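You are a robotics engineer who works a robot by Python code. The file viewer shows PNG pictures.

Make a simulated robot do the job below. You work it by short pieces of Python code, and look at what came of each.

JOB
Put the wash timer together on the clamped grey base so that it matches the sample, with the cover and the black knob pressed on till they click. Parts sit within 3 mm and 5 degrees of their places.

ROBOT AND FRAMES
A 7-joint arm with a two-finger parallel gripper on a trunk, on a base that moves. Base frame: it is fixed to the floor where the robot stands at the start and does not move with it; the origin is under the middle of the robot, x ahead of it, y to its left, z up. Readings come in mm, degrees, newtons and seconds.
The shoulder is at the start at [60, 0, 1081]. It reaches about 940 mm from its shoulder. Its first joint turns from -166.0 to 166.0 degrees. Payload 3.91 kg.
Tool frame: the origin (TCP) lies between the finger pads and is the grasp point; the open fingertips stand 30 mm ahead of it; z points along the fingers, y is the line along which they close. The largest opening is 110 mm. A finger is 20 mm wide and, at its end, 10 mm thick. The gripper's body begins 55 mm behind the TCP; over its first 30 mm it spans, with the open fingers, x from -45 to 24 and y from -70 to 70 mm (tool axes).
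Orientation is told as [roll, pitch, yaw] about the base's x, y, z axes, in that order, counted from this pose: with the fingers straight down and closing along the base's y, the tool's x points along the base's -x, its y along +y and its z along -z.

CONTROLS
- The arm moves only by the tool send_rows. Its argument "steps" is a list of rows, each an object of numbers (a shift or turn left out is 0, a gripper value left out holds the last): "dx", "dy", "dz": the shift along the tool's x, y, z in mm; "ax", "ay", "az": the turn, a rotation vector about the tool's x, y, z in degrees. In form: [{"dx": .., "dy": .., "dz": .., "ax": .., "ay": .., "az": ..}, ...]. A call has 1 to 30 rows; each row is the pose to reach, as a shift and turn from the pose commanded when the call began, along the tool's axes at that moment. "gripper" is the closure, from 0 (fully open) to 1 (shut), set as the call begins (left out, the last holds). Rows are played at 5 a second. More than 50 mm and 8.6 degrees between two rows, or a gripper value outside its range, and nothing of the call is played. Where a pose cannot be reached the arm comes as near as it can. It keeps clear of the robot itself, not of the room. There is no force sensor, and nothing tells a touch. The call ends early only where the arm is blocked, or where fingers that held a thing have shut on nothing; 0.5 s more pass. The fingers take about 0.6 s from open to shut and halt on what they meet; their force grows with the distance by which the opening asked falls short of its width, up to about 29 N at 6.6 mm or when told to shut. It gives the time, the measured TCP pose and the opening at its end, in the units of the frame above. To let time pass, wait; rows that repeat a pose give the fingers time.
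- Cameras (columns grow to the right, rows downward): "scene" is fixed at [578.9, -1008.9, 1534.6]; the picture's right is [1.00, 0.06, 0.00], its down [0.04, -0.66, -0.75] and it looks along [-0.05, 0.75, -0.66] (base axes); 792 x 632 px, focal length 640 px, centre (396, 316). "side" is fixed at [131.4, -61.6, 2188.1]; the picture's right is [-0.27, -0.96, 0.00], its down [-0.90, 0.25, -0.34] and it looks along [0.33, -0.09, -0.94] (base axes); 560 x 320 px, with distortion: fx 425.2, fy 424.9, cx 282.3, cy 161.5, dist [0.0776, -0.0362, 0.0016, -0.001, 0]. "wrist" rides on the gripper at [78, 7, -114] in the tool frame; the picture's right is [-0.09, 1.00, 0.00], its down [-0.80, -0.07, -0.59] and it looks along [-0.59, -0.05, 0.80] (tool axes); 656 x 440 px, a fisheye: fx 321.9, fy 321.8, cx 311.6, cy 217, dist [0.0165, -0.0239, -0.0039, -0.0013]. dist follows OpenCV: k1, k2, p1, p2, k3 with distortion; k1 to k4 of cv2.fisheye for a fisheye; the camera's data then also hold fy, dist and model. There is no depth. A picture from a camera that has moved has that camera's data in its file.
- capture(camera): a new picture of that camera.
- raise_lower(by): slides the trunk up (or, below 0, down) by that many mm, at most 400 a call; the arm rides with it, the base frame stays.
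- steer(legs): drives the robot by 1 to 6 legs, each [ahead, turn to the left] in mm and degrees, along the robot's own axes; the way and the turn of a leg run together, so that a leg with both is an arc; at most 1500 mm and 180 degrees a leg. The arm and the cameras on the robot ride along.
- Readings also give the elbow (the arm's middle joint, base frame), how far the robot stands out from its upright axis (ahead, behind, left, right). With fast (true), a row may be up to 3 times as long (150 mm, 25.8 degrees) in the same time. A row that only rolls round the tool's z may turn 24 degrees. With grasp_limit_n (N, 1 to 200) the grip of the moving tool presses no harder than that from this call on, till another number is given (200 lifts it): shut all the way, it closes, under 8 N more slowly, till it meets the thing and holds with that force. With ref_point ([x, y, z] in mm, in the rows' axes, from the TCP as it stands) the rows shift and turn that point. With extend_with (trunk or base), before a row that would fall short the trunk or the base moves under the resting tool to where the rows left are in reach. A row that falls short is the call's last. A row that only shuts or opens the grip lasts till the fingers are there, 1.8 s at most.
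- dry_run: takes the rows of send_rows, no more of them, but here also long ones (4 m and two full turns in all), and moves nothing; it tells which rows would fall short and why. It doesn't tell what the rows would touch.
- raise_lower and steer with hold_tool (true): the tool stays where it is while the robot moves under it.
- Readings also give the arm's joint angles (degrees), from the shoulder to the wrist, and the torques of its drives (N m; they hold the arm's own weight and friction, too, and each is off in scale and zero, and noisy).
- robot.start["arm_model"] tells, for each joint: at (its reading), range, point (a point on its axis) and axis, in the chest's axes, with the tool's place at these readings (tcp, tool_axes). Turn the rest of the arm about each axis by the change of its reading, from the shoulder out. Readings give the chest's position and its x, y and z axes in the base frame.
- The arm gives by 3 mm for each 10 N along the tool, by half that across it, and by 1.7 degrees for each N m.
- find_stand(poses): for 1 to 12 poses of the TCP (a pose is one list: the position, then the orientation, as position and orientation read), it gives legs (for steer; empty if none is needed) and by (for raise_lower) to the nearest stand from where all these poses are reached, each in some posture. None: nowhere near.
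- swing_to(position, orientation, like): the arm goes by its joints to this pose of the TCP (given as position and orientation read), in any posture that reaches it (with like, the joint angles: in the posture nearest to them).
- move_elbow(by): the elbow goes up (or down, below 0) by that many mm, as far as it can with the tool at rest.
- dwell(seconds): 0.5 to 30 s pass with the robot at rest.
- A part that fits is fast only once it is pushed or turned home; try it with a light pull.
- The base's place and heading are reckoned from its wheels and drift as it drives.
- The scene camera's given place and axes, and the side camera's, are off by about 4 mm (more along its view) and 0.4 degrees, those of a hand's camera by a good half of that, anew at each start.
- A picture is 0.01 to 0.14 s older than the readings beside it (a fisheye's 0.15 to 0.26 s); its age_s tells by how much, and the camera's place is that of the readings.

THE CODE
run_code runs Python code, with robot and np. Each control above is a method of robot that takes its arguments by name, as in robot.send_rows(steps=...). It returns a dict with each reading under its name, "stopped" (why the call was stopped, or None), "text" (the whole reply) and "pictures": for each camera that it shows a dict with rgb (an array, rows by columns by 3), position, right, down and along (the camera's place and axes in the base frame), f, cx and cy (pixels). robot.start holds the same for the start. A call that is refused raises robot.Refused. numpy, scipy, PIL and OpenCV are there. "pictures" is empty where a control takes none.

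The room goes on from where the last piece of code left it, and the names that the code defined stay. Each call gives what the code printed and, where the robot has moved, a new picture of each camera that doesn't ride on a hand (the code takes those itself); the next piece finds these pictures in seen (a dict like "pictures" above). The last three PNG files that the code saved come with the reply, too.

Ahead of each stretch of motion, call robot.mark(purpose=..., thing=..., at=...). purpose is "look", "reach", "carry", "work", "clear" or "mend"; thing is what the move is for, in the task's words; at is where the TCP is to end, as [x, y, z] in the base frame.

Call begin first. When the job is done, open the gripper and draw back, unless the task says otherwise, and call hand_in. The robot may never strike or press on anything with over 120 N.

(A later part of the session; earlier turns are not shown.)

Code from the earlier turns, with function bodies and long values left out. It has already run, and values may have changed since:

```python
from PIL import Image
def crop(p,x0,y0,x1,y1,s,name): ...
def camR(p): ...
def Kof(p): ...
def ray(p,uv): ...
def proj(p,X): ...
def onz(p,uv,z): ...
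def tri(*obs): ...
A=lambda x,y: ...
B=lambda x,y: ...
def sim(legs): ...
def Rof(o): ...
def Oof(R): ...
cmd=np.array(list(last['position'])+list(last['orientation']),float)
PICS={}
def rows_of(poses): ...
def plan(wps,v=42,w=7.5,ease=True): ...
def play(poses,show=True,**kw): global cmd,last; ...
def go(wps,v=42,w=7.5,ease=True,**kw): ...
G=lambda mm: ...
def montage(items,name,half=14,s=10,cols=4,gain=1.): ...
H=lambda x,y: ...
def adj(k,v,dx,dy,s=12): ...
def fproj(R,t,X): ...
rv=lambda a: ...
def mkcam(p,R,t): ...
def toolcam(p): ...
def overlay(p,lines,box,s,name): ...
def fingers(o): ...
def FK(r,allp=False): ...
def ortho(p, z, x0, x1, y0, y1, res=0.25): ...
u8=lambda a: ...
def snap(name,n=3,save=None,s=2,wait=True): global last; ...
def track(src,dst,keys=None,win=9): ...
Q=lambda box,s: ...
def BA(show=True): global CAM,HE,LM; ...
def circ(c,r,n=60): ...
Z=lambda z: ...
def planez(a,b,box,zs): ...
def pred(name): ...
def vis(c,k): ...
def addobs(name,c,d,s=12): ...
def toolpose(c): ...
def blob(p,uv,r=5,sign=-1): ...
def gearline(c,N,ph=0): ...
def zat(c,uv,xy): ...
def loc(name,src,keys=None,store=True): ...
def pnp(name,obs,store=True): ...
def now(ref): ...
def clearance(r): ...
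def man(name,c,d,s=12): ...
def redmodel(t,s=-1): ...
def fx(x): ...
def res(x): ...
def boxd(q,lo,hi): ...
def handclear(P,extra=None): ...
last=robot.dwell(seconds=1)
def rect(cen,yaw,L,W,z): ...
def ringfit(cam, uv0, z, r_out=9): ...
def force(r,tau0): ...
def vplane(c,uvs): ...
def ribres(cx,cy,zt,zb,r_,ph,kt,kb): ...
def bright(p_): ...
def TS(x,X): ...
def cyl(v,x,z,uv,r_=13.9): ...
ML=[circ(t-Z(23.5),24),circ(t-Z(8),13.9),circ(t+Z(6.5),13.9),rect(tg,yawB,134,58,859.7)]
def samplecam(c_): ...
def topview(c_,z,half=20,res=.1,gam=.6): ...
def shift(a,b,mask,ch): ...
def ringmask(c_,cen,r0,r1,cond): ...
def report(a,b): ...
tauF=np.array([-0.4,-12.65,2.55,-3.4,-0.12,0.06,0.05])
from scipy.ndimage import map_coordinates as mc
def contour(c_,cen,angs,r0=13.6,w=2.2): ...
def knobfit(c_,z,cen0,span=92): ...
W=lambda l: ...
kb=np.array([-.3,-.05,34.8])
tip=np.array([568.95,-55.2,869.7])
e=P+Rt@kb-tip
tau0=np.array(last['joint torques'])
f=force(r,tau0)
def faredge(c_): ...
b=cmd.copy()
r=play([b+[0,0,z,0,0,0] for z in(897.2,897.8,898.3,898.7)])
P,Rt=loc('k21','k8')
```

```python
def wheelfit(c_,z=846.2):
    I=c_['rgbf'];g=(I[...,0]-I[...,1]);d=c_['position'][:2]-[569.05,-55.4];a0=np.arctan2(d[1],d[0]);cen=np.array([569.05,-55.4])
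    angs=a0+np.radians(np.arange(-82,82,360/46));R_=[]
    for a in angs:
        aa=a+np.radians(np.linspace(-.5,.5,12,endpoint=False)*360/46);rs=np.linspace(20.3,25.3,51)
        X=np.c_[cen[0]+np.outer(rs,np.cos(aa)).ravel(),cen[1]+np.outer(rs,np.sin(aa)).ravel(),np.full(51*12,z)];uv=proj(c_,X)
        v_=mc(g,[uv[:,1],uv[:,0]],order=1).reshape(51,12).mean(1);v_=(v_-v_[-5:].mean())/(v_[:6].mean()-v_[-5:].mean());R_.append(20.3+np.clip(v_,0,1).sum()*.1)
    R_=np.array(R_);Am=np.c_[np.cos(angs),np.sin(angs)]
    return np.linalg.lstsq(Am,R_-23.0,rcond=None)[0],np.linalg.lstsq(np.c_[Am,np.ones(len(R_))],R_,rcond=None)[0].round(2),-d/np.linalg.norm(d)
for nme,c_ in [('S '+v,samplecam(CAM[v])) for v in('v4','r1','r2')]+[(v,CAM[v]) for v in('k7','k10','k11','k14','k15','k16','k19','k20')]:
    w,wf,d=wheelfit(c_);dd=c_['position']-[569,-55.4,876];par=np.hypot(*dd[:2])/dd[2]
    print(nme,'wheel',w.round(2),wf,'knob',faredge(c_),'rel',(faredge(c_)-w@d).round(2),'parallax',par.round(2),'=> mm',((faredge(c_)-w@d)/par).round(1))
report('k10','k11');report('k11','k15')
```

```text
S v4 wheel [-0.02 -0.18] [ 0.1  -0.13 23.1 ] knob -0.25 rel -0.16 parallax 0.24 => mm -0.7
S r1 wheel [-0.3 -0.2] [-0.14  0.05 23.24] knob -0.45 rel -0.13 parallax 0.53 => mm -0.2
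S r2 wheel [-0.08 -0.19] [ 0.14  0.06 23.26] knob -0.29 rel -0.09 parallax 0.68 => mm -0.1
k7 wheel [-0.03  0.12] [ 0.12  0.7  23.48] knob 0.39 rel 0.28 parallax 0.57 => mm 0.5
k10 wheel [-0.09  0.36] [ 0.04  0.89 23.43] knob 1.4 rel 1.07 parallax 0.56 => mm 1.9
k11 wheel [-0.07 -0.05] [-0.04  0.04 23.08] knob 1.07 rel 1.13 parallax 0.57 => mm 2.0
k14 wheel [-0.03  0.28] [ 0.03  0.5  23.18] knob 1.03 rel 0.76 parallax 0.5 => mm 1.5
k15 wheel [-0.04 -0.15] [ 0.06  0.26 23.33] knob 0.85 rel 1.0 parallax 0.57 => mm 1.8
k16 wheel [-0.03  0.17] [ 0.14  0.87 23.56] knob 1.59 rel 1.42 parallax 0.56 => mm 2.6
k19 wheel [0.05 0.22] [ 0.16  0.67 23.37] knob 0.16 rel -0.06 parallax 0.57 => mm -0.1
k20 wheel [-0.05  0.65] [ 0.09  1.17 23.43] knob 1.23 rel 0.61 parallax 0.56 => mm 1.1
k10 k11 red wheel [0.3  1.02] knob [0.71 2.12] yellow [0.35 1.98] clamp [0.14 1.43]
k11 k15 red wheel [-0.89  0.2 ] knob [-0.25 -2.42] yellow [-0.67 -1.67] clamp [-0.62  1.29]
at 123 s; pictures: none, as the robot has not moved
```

```python
robot.mark(purpose='mend',thing='black knob',at=[569,-55.3,895])
b=cmd.copy();b[2]=0;b[:2]=[567.24,-54.7]
r=play([b+[0,0,z,0,0,0] for z in(904,911.5,915,912,908.5)])
p=snap('k22');P,Rt=loc('k22','k5');e=P+Rt@kb-tip;print('knob-tip',e)
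tau0=np.array(last['joint torques'])
assert np.hypot(*e[:2])<1.4
b[:2]=.5*(b[:2]-e[:2]*.6)+.5*np.array([567.27,-54.4])
r=play([b+[0,0,z,0,0,0] for z in(907,904.5,901.5,898.5,897.2)]);f=force(r,tau0);print('force on hand',f)
p=snap('k23',wait=False);P,Rt=loc('k23','k8');report('k19','k23')
assert f[2]<5
robot.mark(purpose='work',thing='black knob',at=[569,-55.3,894.7])
r=play([b+[0,0,z,0,0,0] for z in(894.8,892,889.5,887.6)]);print('force on hand',force(r,tau0))
p=snap('k24',wait=False);P,Rt=loc('k24','k8');print(P+Rt@kb-tip);report('k19','k24')
def proud(v):
    c_=CAM[v];w,wf,d=wheelfit(c_);dd=c_['position']-[569,-55.4,876];return ((faredge(c_)-w@d)/(np.hypot(*dd[:2])/dd[2])).round(1)
print('proud',proud('k24'))
overlay(CAM['k24'],ML,(235,60,395,245),6,'a.png')
```

```text
cmd [567.24 -54.7  908.5    0.     0.    84.4 ] rows 5 stopped None
   {'t': 124.7, 'position': [567.6, -56.4, 908.9], 'orientation': [-0.2, 0.0, 84.5], 'opening': 26.8, 'joint angles': [-33.3, 37.2, 17.4, 124.9, -29.7, 21.7, -15.4], 'joint torques': [-1.29, -12.3, 2.27, -3.71, -0.13, 0.09, 0.12], 'elbow': [494.0, -198.7, 1425.0], 'chest position': [207.4, -321.4, 1145.0]}
   settled [567.8, -56.0, 908.7] [-0.2, 0.0, 84.5] 26.8 [-0.53, -12.65, 2.86, -3.42, -0.12, 0.09, 0.08]
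k22 tool [568.82 -55.69 908.15] [-0.3  -0.02 84.52] corr [ 0.28 -0.24 -0.32  0.    0.06 -0.01] {'c1': 0.4, 'c4': 0.3, 'lab': 0.1, 'lab2': 0.3, 'k3': 0.3, 'k4': 0.4, 'gY': 0.3}
knob-tip [ 0.13192396 -0.19832166  3.65377758]
cmd [567.22 -54.49 897.2    0.     0.    84.4 ] rows 5 stopped None
   {'t': 126.4, 'position': [568.8, -55.4, 897.1], 'orientation': [-0.2, 0.0, 84.5], 'opening': 26.8, 'joint angles': [-34.5, 38.7, 16.1, 124.6, -30.5, 20.2, -14.5], 'joint torques': [-0.97, -12.84, 2.12, -2.96, -0.14, -0.02, 0.12], 'elbow': [499.8, -190.6, 1417.9], 'chest position': [207.5, -321.3, 1145.0]}
force on hand [ 0.  -0.   0.5]
k23 tool [568.53 -55.44 898.58] [-0.26 -0.02 84.61] corr [-0.41 -0.17  1.65  0.01  0.05  0.01] {'c1': 1.3, 'c4': 0.8, 'lab': 0.2, 'lab2': 0.6, 'k3': 0.4, 'k4': 0.4, 'gY': 0.4}
k19 k23 red wheel [ 0.72 -2.14] knob [-0.02 -0.03] yellow [-0.04 -3.46] clamp [ 0.35 -0.47]
cmd [567.22 -54.49 887.6    0.     0.    84.4 ] rows 4 stopped None
   {'t': 127.4, 'position': [569.1, -55.1, 893.7], 'orientation': [-0.2, -0.2, 84.5], 'opening': 26.8, 'joint angles': [-34.7, 39.2, 15.8, 124.4, -30.7, 19.8, -14.4], 'joint torques': [0.52, -7.73, 0.85, -1.88, -0.18, -0.12, 0.0], 'elbow': [495.9, -187.7, 1417.8], 'chest position': [207.1, -321.0, 1144.7]}
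force on hand [-2.2  0.3 14.5]
k24 tool [568.36 -55.26 894.68] [-0.32 -0.23 84.57] corr [-0.52 -0.42  0.36 -0.01  0.05  0.05] {'c1': 0.6, 'c4': 0.2, 'lab': 0.0, 'lab2': 0.4, 'k3': 0.4, 'k4': 0.3, 'gY': 0.1}
[-0.30158603  0.35422164 -9.82078336]
k19 k24 red wheel [0.08 0.06] knob [0.03 0.09] yellow [-0.25 -0.02] clamp [-0.07  0.02]
proud -0.1
at 127 s; pictures: scene, side, a.png
```

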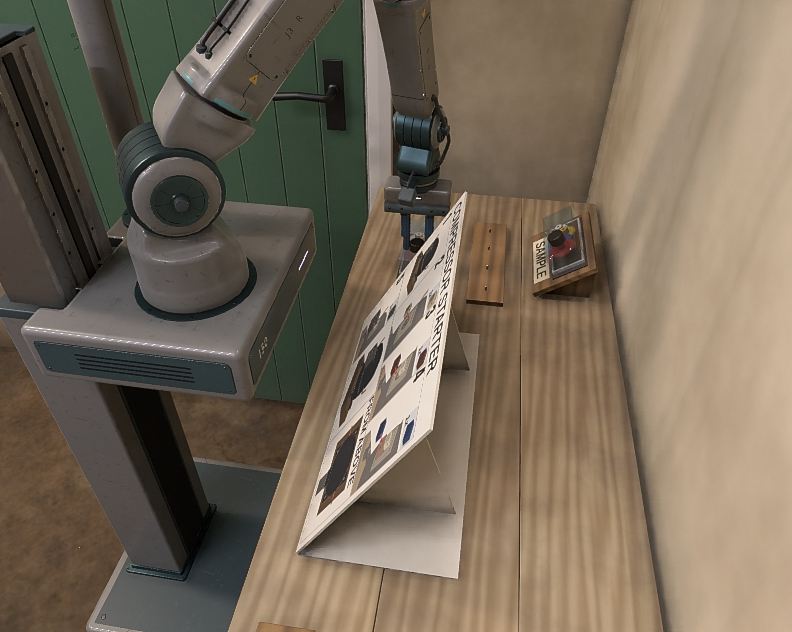

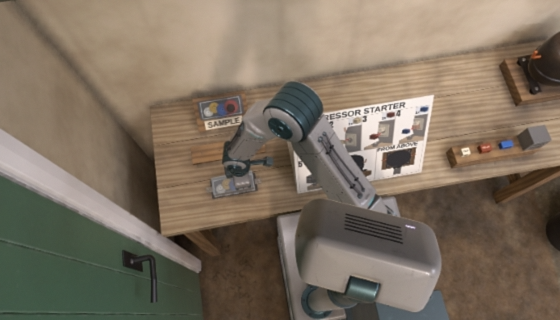

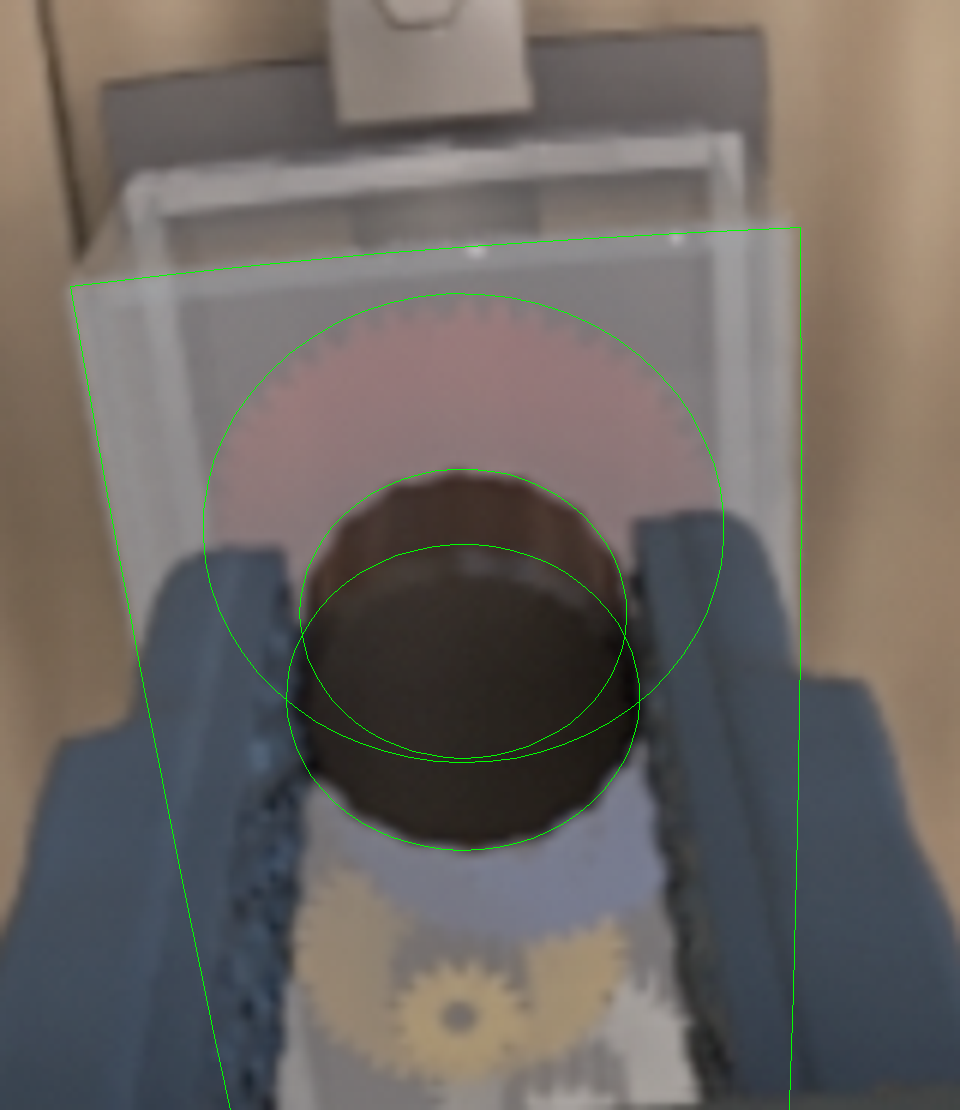

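```python
b=cmd.copy();b[2]=0
r=play([b+[0,0,z,0,0,0] for z in(885,883,882)]);print('force on hand',force(r,tau0))
p=snap('k25',wait=False);P,Rt=loc('k25','k8');report('k24','k25');print('proud',proud('k25'))
zs=P[2]
assert abs(zs-894.7)<.7
b[0]-=.35;b[1]+=.1
r=play([b+[0,0,z,0,0,0] for z in(887,891.5,894,895,895.6,896.1,896.5)])
p=snap('k26');print('force on hand',force(last,tauF));P,Rt=loc('k26','k8')
report('k25','k26')
Image.fromarray(u8(128+5*(PICS['k26']['rgbf']-PICS['k25']['rgbf']))[40:245,235:395]).resize((800,1025),Image.BICUBIC).save('a.png')
```

```text
cmd [567.22 -54.49 882.     0.     0.    84.4 ] rows 3 stopped None
   {'t': 128.1, 'position': [568.2, -55.0, 892.1], 'orientation': [-0.3, -0.2, 84.4], 'opening': 26.8, 'joint angles': [-35.2, 39.7, 15.3, 124.3, -31.0, 19.3, -14.0], 'joint torques': [0.25, -4.84, 0.44, 0.15, -0.25, -0.05, -0.06], 'elbow': [500.0, -189.2, 1412.8], 'chest position': [206.8, -321.4, 1144.6]}
force on hand [-1.1  0.7 21.8]
k25 tool [568.74 -54.73 892.01] [-0.4  -0.29 84.38] corr [-0.33  0.32 -0.36  0.01  0.05 -0.  ] {'c1': 0.7, 'c4': 0.3, 'lab': 0.1, 'lab2': 0.2, 'k3': 0.6, 'k4': 0.7, 'gY': 0.3}
k24 k25 red wheel [0.63 0.88] knob [0.09 2.84] yellow [0.76 1.67] clamp [ 0.38 -0.28]
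proud 0.3
Traceback (most recent call last):
  File "code74", line 6, in <module>
    assert abs(zs-894.7)<.7
           ^^^^^^^^^^^^^^^^
AssertionError
at 128 s; pictures: scene, side
```

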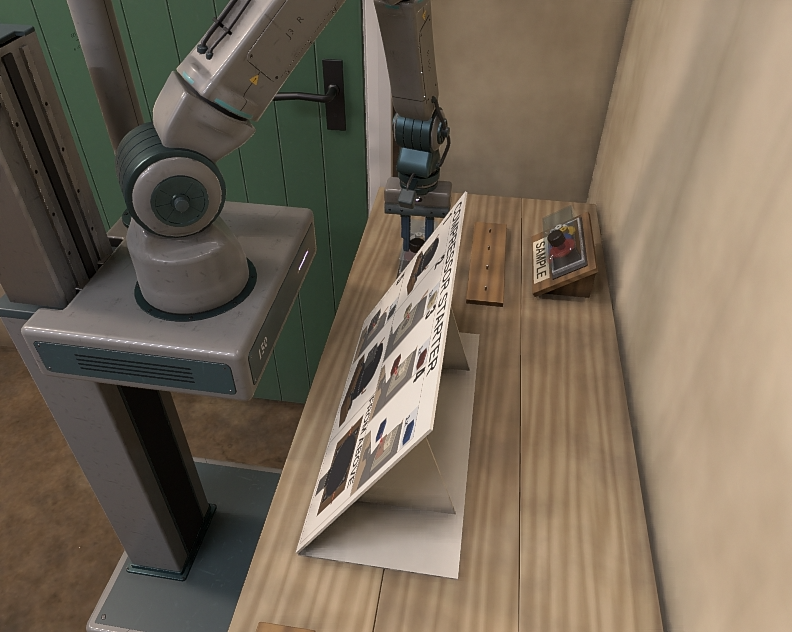

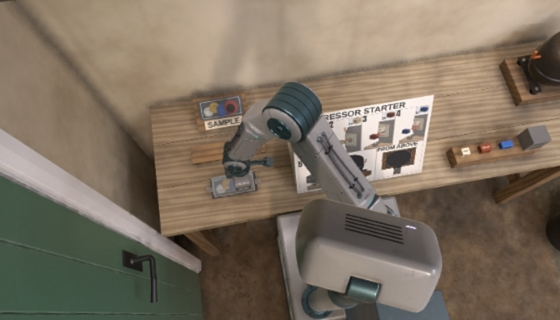

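```python
b=cmd.copy();b[2]=0;b[0]-=.35;b[1]+=.15
r=play([b+[0,0,z,0,0,0] for z in(886.5,890,891.3)])
p=snap('k26');print('force on hand',force(last,tauF));P,Rt=loc('k26','k8');report('k25','k26');zs=P[2]
r=play([b+[0,0,z,0,0,0] for z in np.linspace(891.3,min(zs,892.3)+1.6,5)[1:]])
p=snap('k27');print('force on hand',force(last,tauF));P,Rt=loc('k27','k8')
report('k26','k27')
Image.fromarray(u8(128+5*(PICS['k27']['rgbf']-PICS['k26']['rgbf']))[40:245,235:395]).resize((800,1025),Image.BICUBIC).save('a.png')
```

```text
cmd [566.87 -54.34 891.3    0.     0.    84.4 ] rows 3 stopped None
   {'t': 128.9, 'position': [568.3, -55.3, 892.2], 'orientation': [-0.2, -0.2, 84.5], 'opening': 26.6, 'joint angles': [-34.9, 39.4, 15.5, 124.5, -30.9, 19.4, -14.2], 'joint torques': [0.51, -13.13, 2.38, -2.46, -0.12, 0.35, 0.01], 'elbow': [500.3, -187.6, 1413.6], 'chest position': [207.2, -319.9, 1145.2]}
   settled [568.2, -55.3, 892.2] [-0.2, -0.2, 84.5] 26.6 [0.41, -12.32, 1.88, -2.7, -0.14, 0.4, 0.04]
force on hand [-0.1  1.7  0.4]
k26 tool [568.59 -55.17 891.56] [-0.27 -0.13 84.49] corr [-0.13 -0.23  0.41  0.    0.03  0.01] {'c1': 0.6, 'c4': 0.1, 'lab': 0.2, 'k3': 0.4, 'k4': 0.3, 'gY': 0.1}
k25 k26 red wheel [-0.54  0.45] knob [0.03 0.77] yellow [-0.46  1.36] clamp [0.01 1.26]
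cmd [566.87 -54.34 893.16   0.     0.    84.4 ] rows 4 stopped None
   {'t': 130.4, 'position': [567.9, -56.3, 893.2], 'orientation': [-0.2, 0.1, 84.4], 'opening': 26.6, 'joint angles': [-35.0, 39.4, 15.6, 124.5, -30.8, 19.7, -14.3], 'joint torques': [0.16, -13.98, 2.99, -3.71, -0.07, 0.15, 0.04], 'elbow': [497.3, -186.8, 1415.9], 'chest position': [207.2, -319.8, 1145.6]}
   settled [567.9, -56.3, 893.2] [-0.2, 0.1, 84.4] 26.6 [-0.76, -13.49, 2.5, -4.02, -0.13, -0.01, 0.08]
force on hand [-0.3 -0.3 -1.9]
k27 tool [568.52 -55.03 892.43] [-0.3 -0.1 84.5] corr [-0.09  0.42 -0.61  0.02  0.11 -0.  ] {'c1': 0.7, 'c4': 0.3, 'lab': 0.2, 'lab2': 0.3, 'k3': 0.7, 'k4': 0.5, 'gY': 0.2}
k26 k27 red wheel [0.   0.02] knob [ 0.01 -0.02] yellow [-0.09 -1.05] clamp [-0.2  -0.43]
at 131 s; pictures: scene, side, a.png
```

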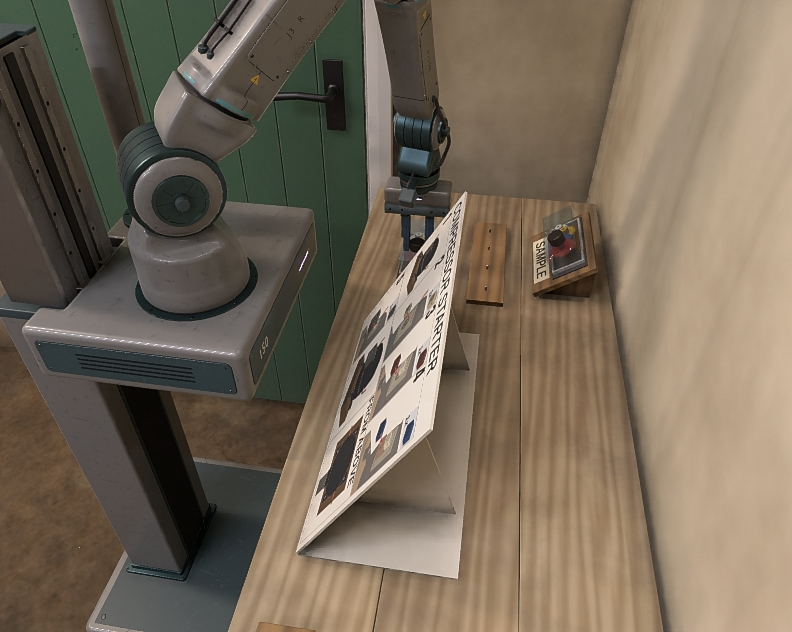

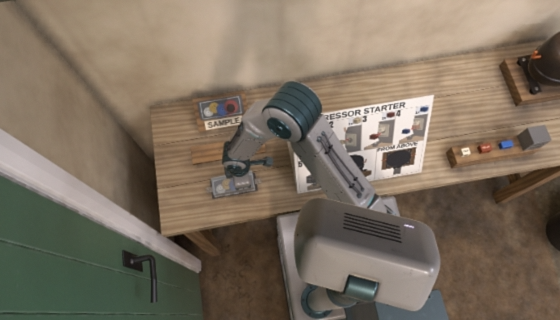

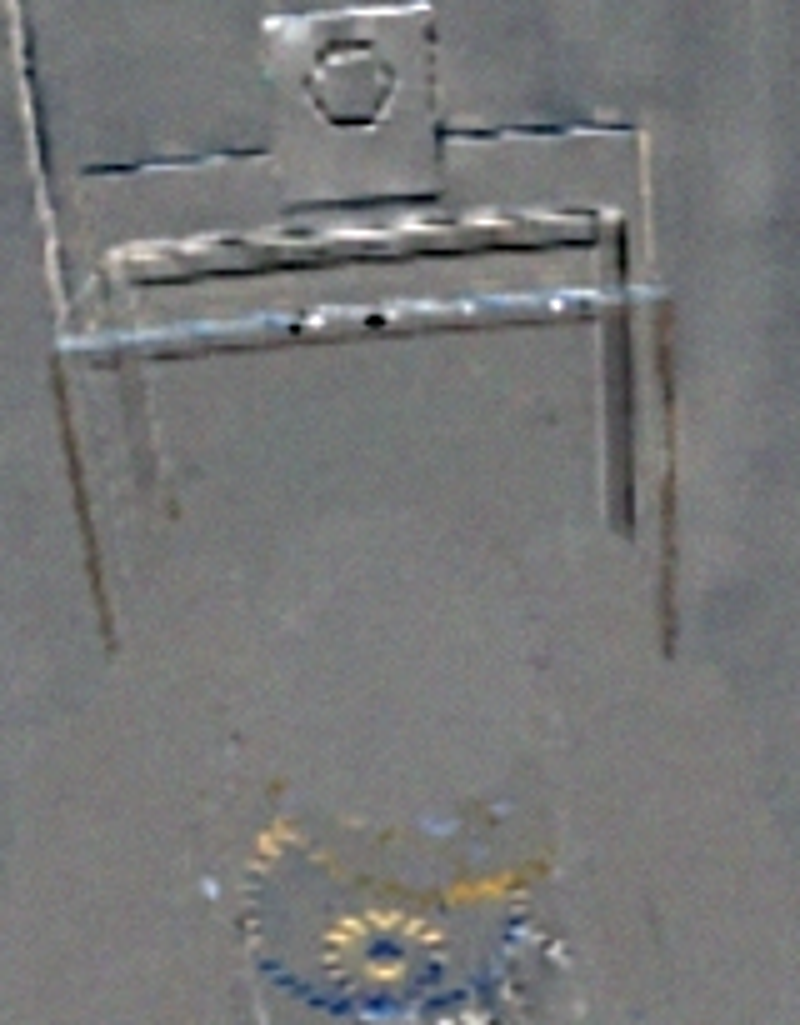

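```python
robot.mark(purpose='clear', thing='black knob', at=[567,-54.3,925])
c=cmd.copy(); c[2]=892.2
play([c])
play([c],gripper=G(50))
c2=c.copy(); c2[2]=925
go([c2],v=20)
snap('rel1',save='rel1.png')
```

```text
cmd [566.87 -54.34 892.2    0.     0.    84.4 ] rows 1 stopped None
   {'t': 131.4, 'position': [568.0, -56.5, 893.1], 'orientation': [-0.3, -0.2, 84.5], 'opening': 26.6, 'joint angles': [-34.9, 39.4, 15.6, 124.6, -30.8, 19.4, -14.3], 'joint torques': [0.69, -13.13, 2.19, -2.67, -0.16, 0.27, 0.02], 'elbow': [501.2, -187.9, 1415.7], 'chest position': [207.2, -319.7, 1145.7]}
cmd [566.87 -54.34 892.2    0.     0.    84.4 ] rows 1 stopped None
   {'t': 131.9, 'position': [567.7, -56.4, 892.9], 'orientation': [-0.3, -0.2, 84.5], 'opening': 49.6, 'joint angles': [-34.9, 39.4, 15.6, 124.6, -30.8, 19.4, -14.3], 'joint torques': [-0.06, -12.32, 2.68, -3.46, -0.11, 0.16, 0.03], 'elbow': [500.0, -190.3, 1418.6], 'chest position': [207.2, -319.8, 1145.6]}
cmd [566.87 -54.34 925.     0.     0.    84.4 ] rows 3 stopped None
   {'t': 133.0, 'position': [567.9, -55.8, 923.3], 'orientation': [-0.3, -0.2, 84.5], 'opening': 49.6, 'joint angles': [-31.7, 35.0, 19.4, 125.2, -28.4, 23.7, -16.7], 'joint torques': [0.17, -12.21, 3.09, -4.19, -0.05, 0.2, 0.04], 'elbow': [488.0, -207.1, 1434.1], 'chest position': [207.1, -319.8, 1145.6]}
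   settled [568.1, -55.6, 923.7] [-0.3, -0.2, 84.5] 49.6 [-0.38, -11.85, 2.86, -3.91, -0.13, 0.05, 0.07]
at 133 s; pictures: scene, side, rel1.png
```

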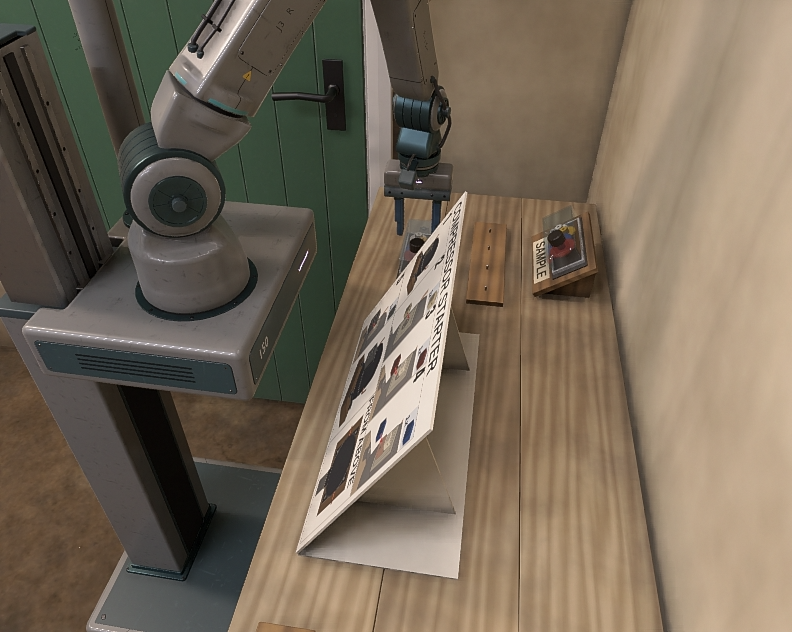

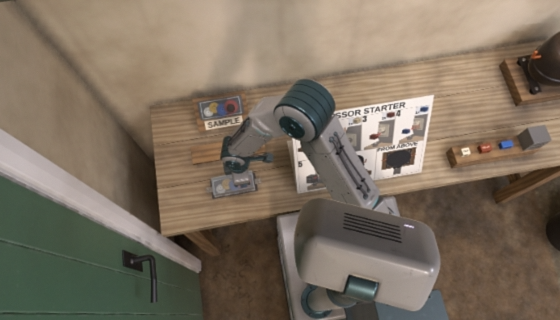

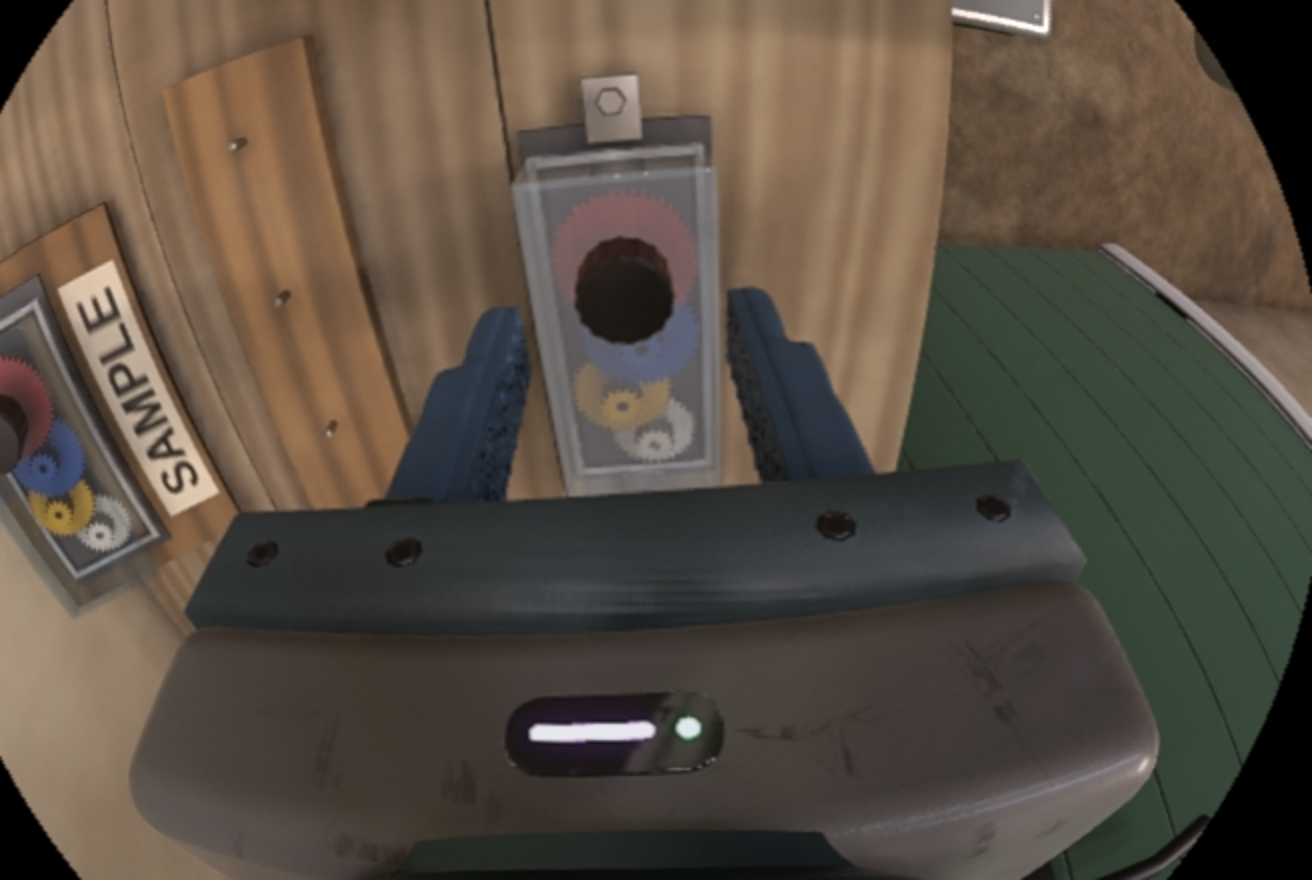

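```python
loc('rel1','k4')
print(CAM['rel1']['position'], pred('rel1')['position'])
print('proud',proud('rel1'), wheelfit(CAM['rel1']), faredge(CAM['rel1']))
overlay(CAM['rel1'],ML,(240,40,380,250),6,'ov_rel1.png')
```

```text
rel1 tool [567.87 -55.72 925.05] [-0.27 -0.23 84.55] corr [-0.39 -0.47  0.44 -0.02  0.02  0.12] {'c1': 0.2, 'c4': 0.6, 'lab': 0.3, 'lab2': 0.3, 'k3': 0.4, 'k4': 0.2, 'gY': 0.3}
[ 554.68355686 -130.67853997 1038.28615563] [ 555.07694941 -130.20413362 1037.84321228]
proud -0.8 (array([-0.20582392,  0.02444069]), array([-0.15,  0.23, 23.17]), array([0.18746055, 0.98227213])) -0.37
at 133 s; pictures: ov_rel1.png
```

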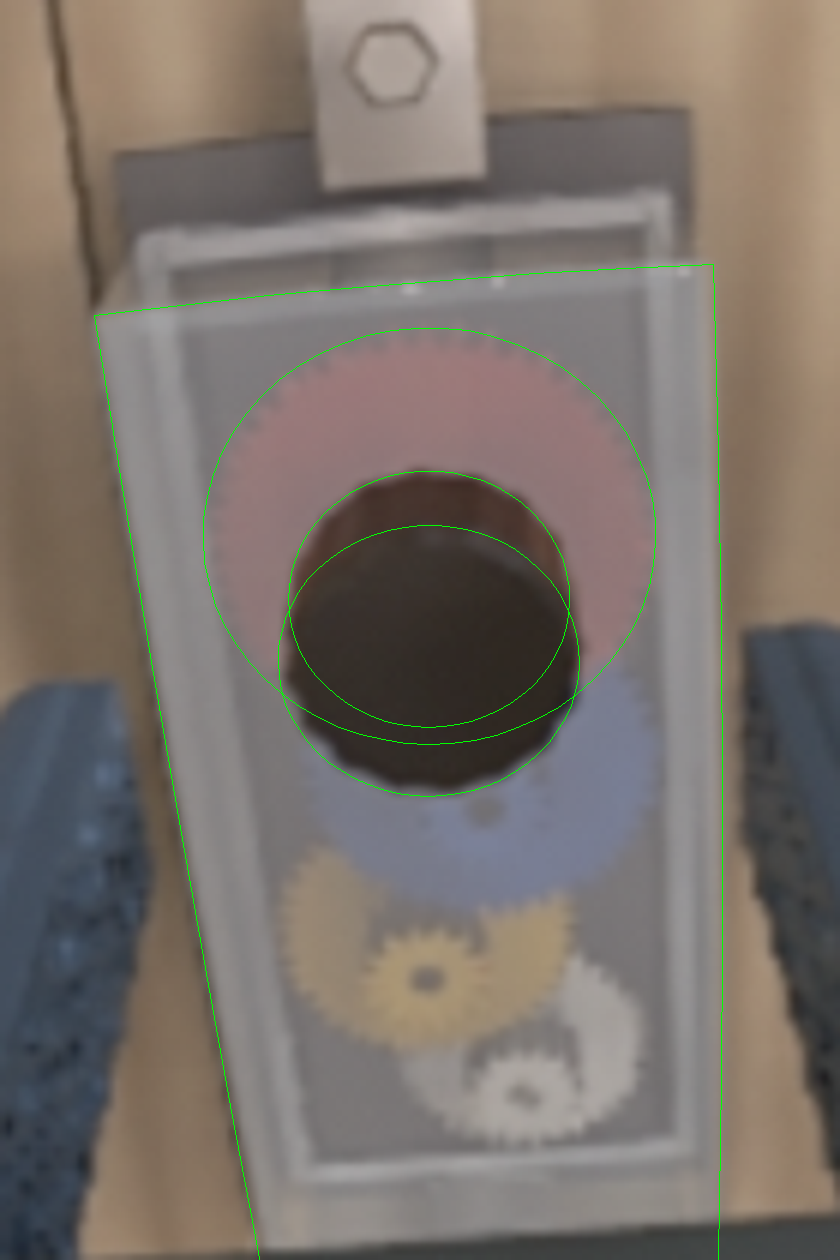

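```python
tgt=[610,-20,1020,0,0,84.4]
P=plan([[572,-50,960,0,0,84.4],tgt],v=35)
d=robot.dry_run(steps=rows_of(P)); print(d['text'][:400])
try: print(handclear(P))
except Exception as e: print('hc',e)
```

```text
every row is in reach
[143.  69. 123.]
at 133 s; pictures: scene, side
```

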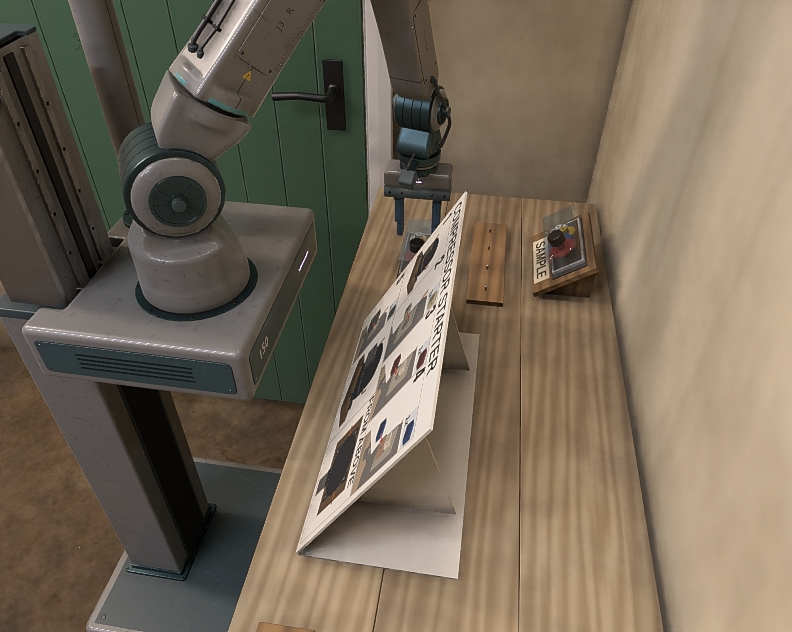

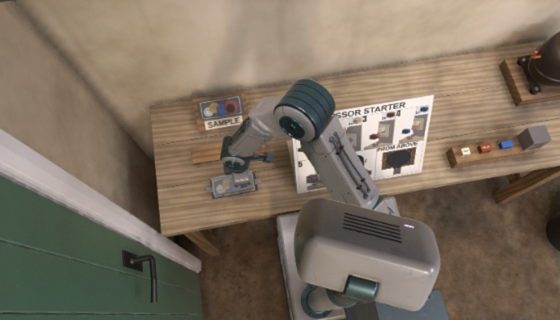

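```python
robot.mark(purpose='clear', thing='wash timer', at=[610,-20,1020])
play(P,gripper=0)
snap('fin',save='fin.png')
c_=pred('fin'); uv=proj(c_,np.array([[572.3,-20.6,860.]]))[0]; print(uv)
x,y=int(uv[0]),int(uv[1])
overlay(c_,ML,(x-55,y-80,x+55,y+60),7,'ov_fin.png')
```

```text
cmd [ 610.   -20.  1020.     0.     0.    84.4] rows 5 stopped None
   {'t': 134.9, 'position': [611.0, -22.1, 1019.4], 'orientation': [-0.3, -0.1, 84.4], 'opening': 109.8, 'joint angles': [-25.4, 29.4, 27.8, 113.2, -20.2, 41.8, -25.3], 'joint torques': [-1.13, -11.93, 3.09, -5.88, -0.15, -0.02, 0.12], 'elbow': [467.2, -237.3, 1457.9], 'chest position': [207.2, -319.9, 1145.6]}
   settled [611.0, -22.0, 1019.4] [-0.3, -0.1, 84.4] 109.8 [-0.39, -12.35, 3.37, -6.13, -0.1, -0.01, 0.1]
[358.43379516  89.36100202]
at 135 s; pictures: scene, side, fin.png, ov_fin.png
```

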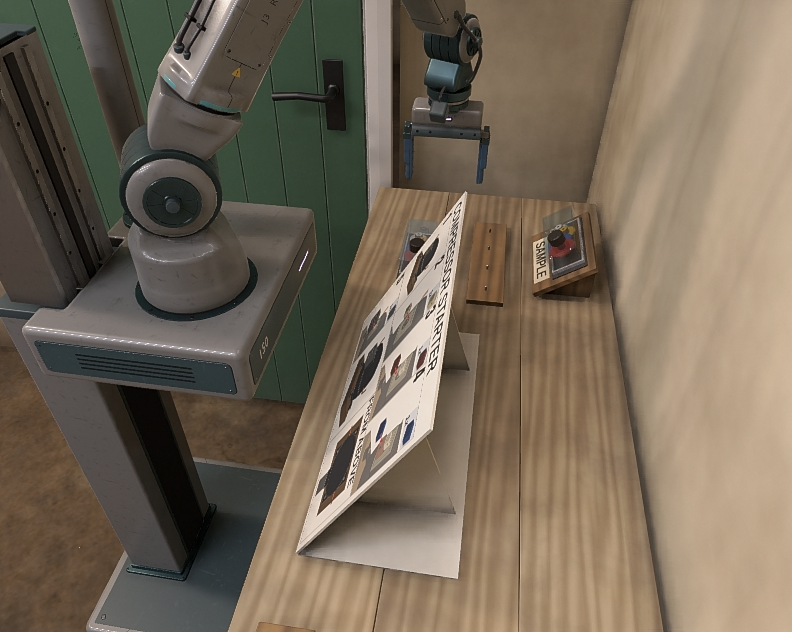

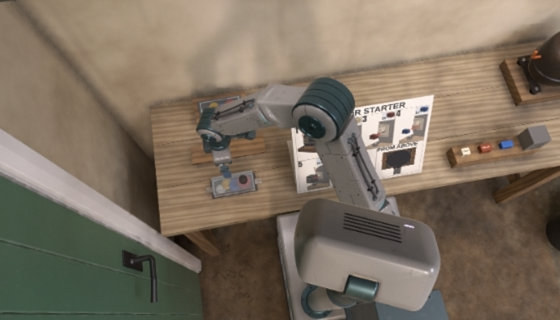

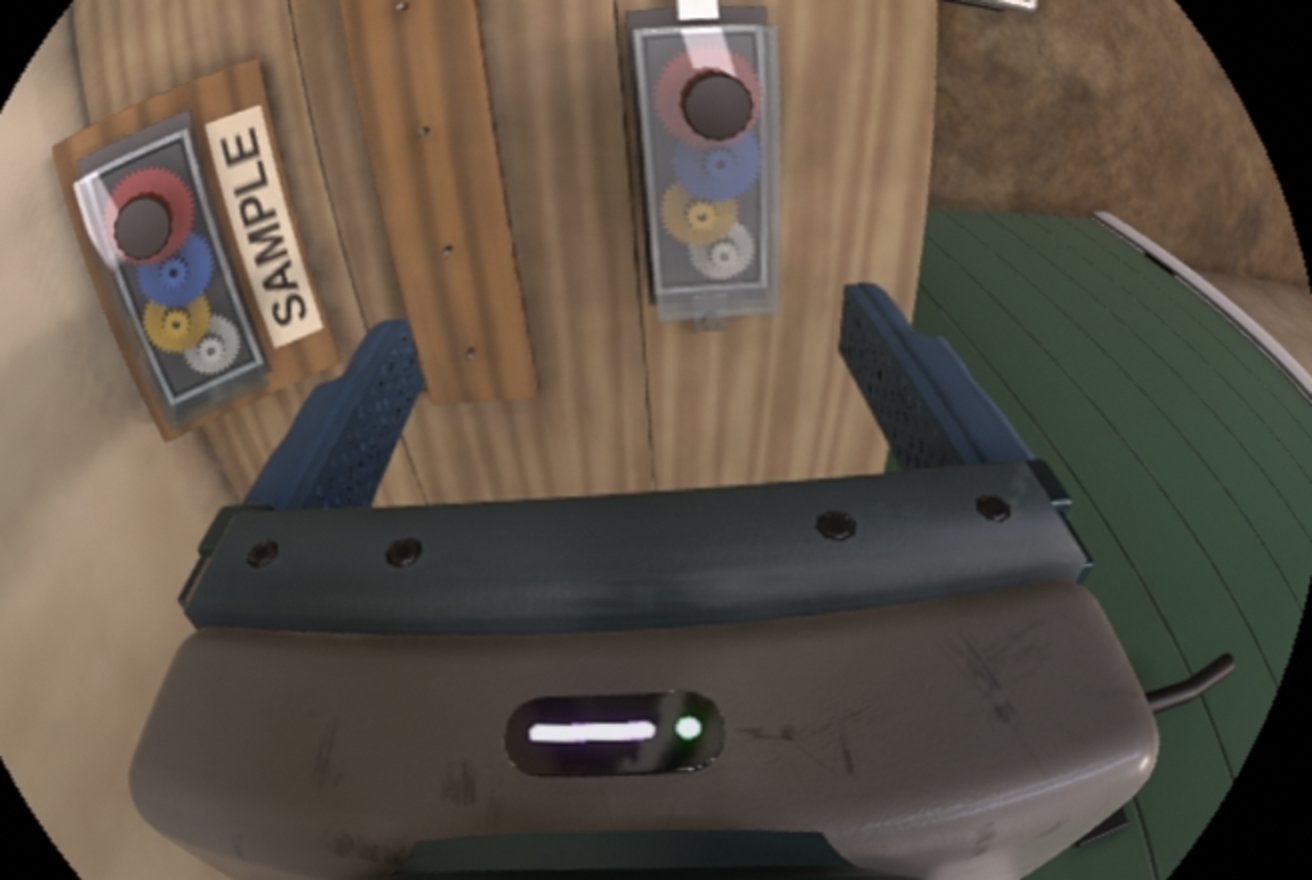

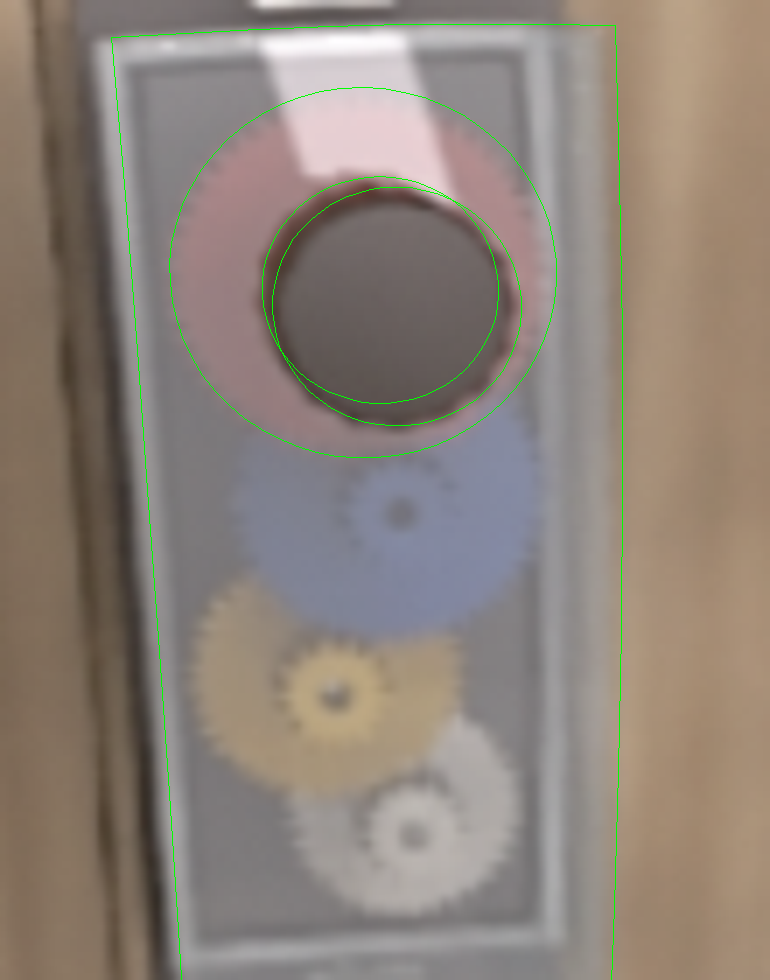

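Request:
hand_in()

```text
Handed in.
```

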